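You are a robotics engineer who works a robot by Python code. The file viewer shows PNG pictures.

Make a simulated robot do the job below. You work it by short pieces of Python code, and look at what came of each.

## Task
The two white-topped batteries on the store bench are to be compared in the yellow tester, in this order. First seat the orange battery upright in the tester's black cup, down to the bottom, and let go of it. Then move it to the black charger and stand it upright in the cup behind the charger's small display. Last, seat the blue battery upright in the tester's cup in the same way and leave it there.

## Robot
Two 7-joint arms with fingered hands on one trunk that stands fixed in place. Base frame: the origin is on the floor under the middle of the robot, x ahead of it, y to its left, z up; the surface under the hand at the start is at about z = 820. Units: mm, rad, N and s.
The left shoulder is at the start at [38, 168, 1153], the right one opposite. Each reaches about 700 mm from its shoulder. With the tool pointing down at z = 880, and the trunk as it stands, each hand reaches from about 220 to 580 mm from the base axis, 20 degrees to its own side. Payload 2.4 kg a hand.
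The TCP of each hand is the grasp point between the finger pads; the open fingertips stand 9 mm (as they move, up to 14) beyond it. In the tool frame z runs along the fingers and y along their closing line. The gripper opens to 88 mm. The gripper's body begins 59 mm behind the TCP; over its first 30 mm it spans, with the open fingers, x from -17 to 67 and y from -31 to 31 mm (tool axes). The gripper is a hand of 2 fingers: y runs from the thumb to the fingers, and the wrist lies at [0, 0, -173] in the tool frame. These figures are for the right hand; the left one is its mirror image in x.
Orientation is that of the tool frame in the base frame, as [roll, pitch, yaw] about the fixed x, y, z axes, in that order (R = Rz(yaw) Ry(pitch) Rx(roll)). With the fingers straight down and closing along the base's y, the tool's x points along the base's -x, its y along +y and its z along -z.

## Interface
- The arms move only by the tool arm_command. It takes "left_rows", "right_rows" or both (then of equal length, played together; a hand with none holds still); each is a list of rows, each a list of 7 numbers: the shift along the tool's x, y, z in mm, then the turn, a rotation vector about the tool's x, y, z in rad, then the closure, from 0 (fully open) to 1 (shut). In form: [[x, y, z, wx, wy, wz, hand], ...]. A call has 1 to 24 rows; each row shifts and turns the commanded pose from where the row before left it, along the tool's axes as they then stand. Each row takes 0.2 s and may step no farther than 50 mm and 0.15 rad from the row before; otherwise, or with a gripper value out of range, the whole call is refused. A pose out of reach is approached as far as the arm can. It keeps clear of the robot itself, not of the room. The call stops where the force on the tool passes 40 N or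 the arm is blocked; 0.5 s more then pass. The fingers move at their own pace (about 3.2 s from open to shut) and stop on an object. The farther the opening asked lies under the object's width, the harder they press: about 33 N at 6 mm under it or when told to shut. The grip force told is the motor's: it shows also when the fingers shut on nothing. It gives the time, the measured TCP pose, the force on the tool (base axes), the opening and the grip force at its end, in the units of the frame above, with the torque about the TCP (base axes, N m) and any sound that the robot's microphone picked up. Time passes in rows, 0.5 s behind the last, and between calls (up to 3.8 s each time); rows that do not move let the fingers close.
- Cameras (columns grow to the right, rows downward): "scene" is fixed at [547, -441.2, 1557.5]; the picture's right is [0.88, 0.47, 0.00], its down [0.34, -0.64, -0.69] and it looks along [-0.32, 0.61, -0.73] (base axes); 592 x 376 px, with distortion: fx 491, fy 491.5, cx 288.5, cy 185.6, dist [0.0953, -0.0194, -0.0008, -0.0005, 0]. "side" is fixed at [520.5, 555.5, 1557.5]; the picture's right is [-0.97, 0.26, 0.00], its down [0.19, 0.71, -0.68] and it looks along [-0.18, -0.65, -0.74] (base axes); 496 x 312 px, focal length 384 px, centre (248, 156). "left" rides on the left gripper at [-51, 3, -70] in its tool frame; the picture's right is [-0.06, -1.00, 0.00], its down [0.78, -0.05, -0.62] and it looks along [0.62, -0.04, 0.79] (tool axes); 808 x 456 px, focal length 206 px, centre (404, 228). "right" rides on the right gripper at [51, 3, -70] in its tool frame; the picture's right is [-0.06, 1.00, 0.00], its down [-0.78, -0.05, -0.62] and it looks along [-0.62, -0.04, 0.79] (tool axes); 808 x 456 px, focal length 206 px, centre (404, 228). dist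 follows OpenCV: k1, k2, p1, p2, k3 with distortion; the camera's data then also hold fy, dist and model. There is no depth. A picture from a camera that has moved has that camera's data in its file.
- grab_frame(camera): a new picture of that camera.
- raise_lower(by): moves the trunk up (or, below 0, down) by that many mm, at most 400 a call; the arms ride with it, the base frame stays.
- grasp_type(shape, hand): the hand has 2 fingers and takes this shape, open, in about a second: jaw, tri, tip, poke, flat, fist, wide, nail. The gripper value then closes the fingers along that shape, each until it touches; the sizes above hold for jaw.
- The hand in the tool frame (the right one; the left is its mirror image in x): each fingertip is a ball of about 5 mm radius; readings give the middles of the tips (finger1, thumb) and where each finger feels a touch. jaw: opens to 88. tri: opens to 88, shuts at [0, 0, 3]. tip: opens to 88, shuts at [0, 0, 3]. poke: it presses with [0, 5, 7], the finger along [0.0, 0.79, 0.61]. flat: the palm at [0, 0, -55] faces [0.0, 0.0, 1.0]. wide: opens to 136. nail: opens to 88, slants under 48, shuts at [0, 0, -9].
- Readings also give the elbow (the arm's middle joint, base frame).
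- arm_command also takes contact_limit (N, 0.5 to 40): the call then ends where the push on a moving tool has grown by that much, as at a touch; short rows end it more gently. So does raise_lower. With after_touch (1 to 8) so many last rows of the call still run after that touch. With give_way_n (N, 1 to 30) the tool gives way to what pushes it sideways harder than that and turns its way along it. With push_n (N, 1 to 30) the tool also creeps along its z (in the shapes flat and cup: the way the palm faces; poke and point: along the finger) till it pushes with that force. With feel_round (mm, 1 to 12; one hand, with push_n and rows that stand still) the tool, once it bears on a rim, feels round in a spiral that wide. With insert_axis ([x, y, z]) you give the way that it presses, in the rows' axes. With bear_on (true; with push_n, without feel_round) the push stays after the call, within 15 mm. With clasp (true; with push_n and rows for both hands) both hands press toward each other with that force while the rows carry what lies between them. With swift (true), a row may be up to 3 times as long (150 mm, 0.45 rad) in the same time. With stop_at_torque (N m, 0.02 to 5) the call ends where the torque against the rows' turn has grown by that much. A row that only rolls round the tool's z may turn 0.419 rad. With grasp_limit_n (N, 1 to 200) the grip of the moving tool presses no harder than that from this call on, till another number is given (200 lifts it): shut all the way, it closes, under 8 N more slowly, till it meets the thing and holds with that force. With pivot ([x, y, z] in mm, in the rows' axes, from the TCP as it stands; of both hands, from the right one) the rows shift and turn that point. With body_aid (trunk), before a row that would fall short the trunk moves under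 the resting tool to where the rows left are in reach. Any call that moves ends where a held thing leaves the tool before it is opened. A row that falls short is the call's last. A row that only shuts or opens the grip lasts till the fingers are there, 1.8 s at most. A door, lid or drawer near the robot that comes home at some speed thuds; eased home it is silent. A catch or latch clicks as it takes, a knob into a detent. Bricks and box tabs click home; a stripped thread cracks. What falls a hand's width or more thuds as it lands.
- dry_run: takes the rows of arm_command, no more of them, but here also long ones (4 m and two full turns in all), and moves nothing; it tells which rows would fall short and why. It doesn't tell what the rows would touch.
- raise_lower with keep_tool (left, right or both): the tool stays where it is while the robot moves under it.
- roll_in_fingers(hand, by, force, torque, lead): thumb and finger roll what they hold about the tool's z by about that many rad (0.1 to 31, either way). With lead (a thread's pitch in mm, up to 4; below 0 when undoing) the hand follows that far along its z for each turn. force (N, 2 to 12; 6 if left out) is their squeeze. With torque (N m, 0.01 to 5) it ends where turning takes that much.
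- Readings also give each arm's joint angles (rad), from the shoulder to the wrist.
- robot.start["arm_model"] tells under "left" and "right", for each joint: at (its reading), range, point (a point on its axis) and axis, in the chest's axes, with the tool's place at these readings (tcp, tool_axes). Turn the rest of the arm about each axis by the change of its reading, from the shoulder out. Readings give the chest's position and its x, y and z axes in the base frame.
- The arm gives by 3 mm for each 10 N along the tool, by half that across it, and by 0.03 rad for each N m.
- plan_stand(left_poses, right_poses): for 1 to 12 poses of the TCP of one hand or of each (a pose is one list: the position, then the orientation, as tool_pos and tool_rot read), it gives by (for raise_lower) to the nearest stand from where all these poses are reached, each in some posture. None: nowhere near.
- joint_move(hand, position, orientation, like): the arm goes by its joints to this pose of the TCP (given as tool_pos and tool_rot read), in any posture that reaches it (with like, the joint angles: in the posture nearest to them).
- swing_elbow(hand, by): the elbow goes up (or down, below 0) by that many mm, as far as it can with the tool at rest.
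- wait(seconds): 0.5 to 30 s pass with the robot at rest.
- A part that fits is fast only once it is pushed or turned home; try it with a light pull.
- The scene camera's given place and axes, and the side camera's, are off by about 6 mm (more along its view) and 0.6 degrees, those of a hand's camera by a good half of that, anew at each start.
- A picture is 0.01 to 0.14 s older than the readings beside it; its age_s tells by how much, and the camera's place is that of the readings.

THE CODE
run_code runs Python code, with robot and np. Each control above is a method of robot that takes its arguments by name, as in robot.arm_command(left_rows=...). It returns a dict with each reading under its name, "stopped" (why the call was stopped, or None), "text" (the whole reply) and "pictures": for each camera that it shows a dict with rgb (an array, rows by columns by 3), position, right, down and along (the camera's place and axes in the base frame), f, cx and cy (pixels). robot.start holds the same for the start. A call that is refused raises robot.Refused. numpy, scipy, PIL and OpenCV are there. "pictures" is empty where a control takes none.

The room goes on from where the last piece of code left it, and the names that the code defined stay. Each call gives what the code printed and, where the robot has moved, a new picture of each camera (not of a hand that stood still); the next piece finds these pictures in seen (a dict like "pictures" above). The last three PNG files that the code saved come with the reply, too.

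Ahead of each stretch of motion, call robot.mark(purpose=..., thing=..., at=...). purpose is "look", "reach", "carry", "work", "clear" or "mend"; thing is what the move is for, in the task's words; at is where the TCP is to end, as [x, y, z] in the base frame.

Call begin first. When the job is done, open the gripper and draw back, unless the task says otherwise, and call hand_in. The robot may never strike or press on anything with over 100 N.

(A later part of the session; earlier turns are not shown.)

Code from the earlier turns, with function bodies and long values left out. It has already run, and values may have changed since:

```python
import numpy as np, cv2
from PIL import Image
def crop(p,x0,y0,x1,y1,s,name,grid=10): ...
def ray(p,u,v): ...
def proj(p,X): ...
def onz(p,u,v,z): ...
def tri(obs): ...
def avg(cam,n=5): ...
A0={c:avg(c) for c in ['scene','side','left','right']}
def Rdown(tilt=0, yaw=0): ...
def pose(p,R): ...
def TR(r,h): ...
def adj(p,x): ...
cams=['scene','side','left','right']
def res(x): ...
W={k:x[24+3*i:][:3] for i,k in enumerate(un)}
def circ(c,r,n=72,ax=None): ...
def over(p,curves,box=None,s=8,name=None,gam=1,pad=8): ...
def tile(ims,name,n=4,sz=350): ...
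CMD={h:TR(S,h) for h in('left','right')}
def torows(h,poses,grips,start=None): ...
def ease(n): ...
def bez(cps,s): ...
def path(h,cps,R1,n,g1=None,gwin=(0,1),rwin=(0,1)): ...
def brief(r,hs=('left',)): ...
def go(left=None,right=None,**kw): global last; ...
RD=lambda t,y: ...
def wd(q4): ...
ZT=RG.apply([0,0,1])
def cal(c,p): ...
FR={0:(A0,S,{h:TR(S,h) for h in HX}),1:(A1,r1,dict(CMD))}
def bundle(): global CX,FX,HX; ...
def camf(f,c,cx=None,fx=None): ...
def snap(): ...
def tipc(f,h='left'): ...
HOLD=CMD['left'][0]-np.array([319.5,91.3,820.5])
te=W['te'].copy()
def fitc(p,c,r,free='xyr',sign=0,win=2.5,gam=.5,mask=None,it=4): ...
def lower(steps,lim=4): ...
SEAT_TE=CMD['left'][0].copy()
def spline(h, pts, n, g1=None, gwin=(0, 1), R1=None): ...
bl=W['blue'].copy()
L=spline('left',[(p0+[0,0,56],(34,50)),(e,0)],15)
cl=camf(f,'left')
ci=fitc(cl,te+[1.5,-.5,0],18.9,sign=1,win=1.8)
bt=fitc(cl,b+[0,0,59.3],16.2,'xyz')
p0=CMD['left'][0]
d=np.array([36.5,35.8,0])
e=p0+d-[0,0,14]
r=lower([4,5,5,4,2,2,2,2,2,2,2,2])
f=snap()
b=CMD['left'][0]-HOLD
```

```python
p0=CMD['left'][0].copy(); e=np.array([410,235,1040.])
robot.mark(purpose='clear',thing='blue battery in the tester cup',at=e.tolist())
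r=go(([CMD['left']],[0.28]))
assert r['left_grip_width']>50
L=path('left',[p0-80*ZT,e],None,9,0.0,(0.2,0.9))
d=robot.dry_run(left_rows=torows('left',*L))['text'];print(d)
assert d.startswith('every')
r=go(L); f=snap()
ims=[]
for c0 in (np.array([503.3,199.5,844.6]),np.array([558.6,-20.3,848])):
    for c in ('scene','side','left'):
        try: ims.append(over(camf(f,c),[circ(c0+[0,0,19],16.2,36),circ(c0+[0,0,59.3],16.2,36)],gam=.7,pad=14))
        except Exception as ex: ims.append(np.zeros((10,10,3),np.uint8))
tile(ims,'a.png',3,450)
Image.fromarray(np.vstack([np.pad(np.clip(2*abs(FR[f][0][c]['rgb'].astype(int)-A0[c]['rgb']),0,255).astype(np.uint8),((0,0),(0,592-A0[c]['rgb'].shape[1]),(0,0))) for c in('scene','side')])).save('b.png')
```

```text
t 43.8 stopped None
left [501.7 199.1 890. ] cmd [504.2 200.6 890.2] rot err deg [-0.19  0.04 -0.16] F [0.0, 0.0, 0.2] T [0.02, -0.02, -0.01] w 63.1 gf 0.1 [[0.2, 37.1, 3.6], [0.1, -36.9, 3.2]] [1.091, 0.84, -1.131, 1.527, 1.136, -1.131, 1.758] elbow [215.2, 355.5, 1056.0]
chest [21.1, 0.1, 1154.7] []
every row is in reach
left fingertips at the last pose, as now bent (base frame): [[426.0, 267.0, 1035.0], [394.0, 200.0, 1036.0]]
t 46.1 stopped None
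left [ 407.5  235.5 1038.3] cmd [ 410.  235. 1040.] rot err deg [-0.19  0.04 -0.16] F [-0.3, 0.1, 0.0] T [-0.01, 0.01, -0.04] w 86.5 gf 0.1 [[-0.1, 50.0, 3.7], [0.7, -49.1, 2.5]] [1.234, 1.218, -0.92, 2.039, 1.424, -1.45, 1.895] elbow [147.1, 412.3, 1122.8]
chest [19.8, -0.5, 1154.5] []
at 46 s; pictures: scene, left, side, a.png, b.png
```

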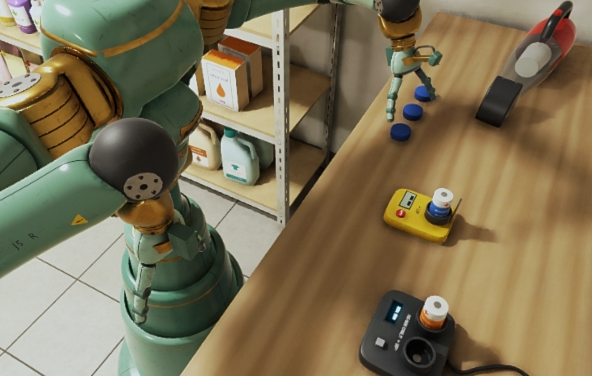

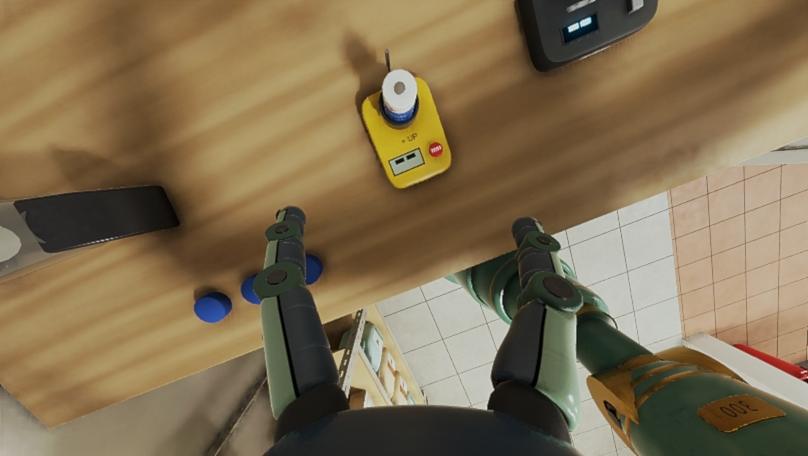

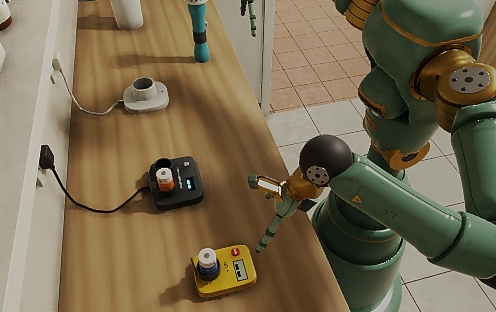

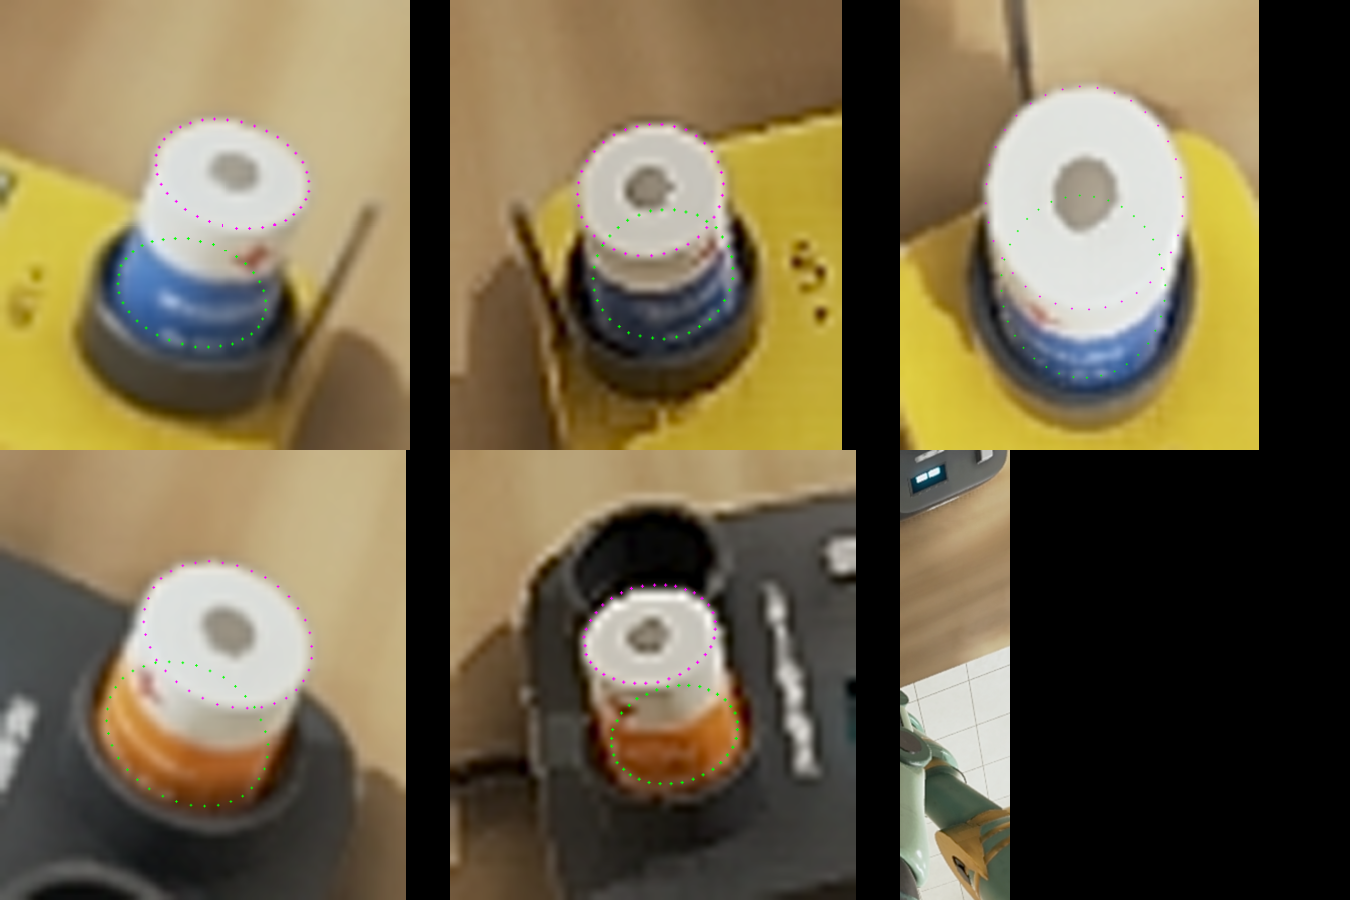

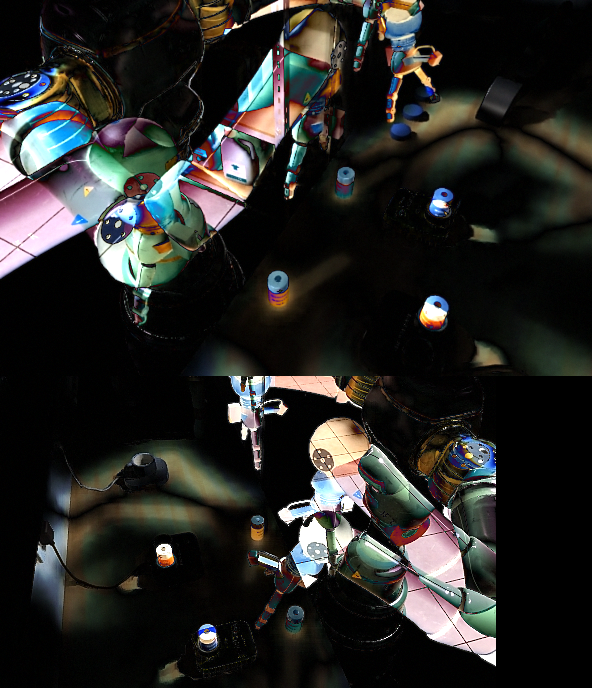

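Request:
hand_in()

```text
Handed in.
```

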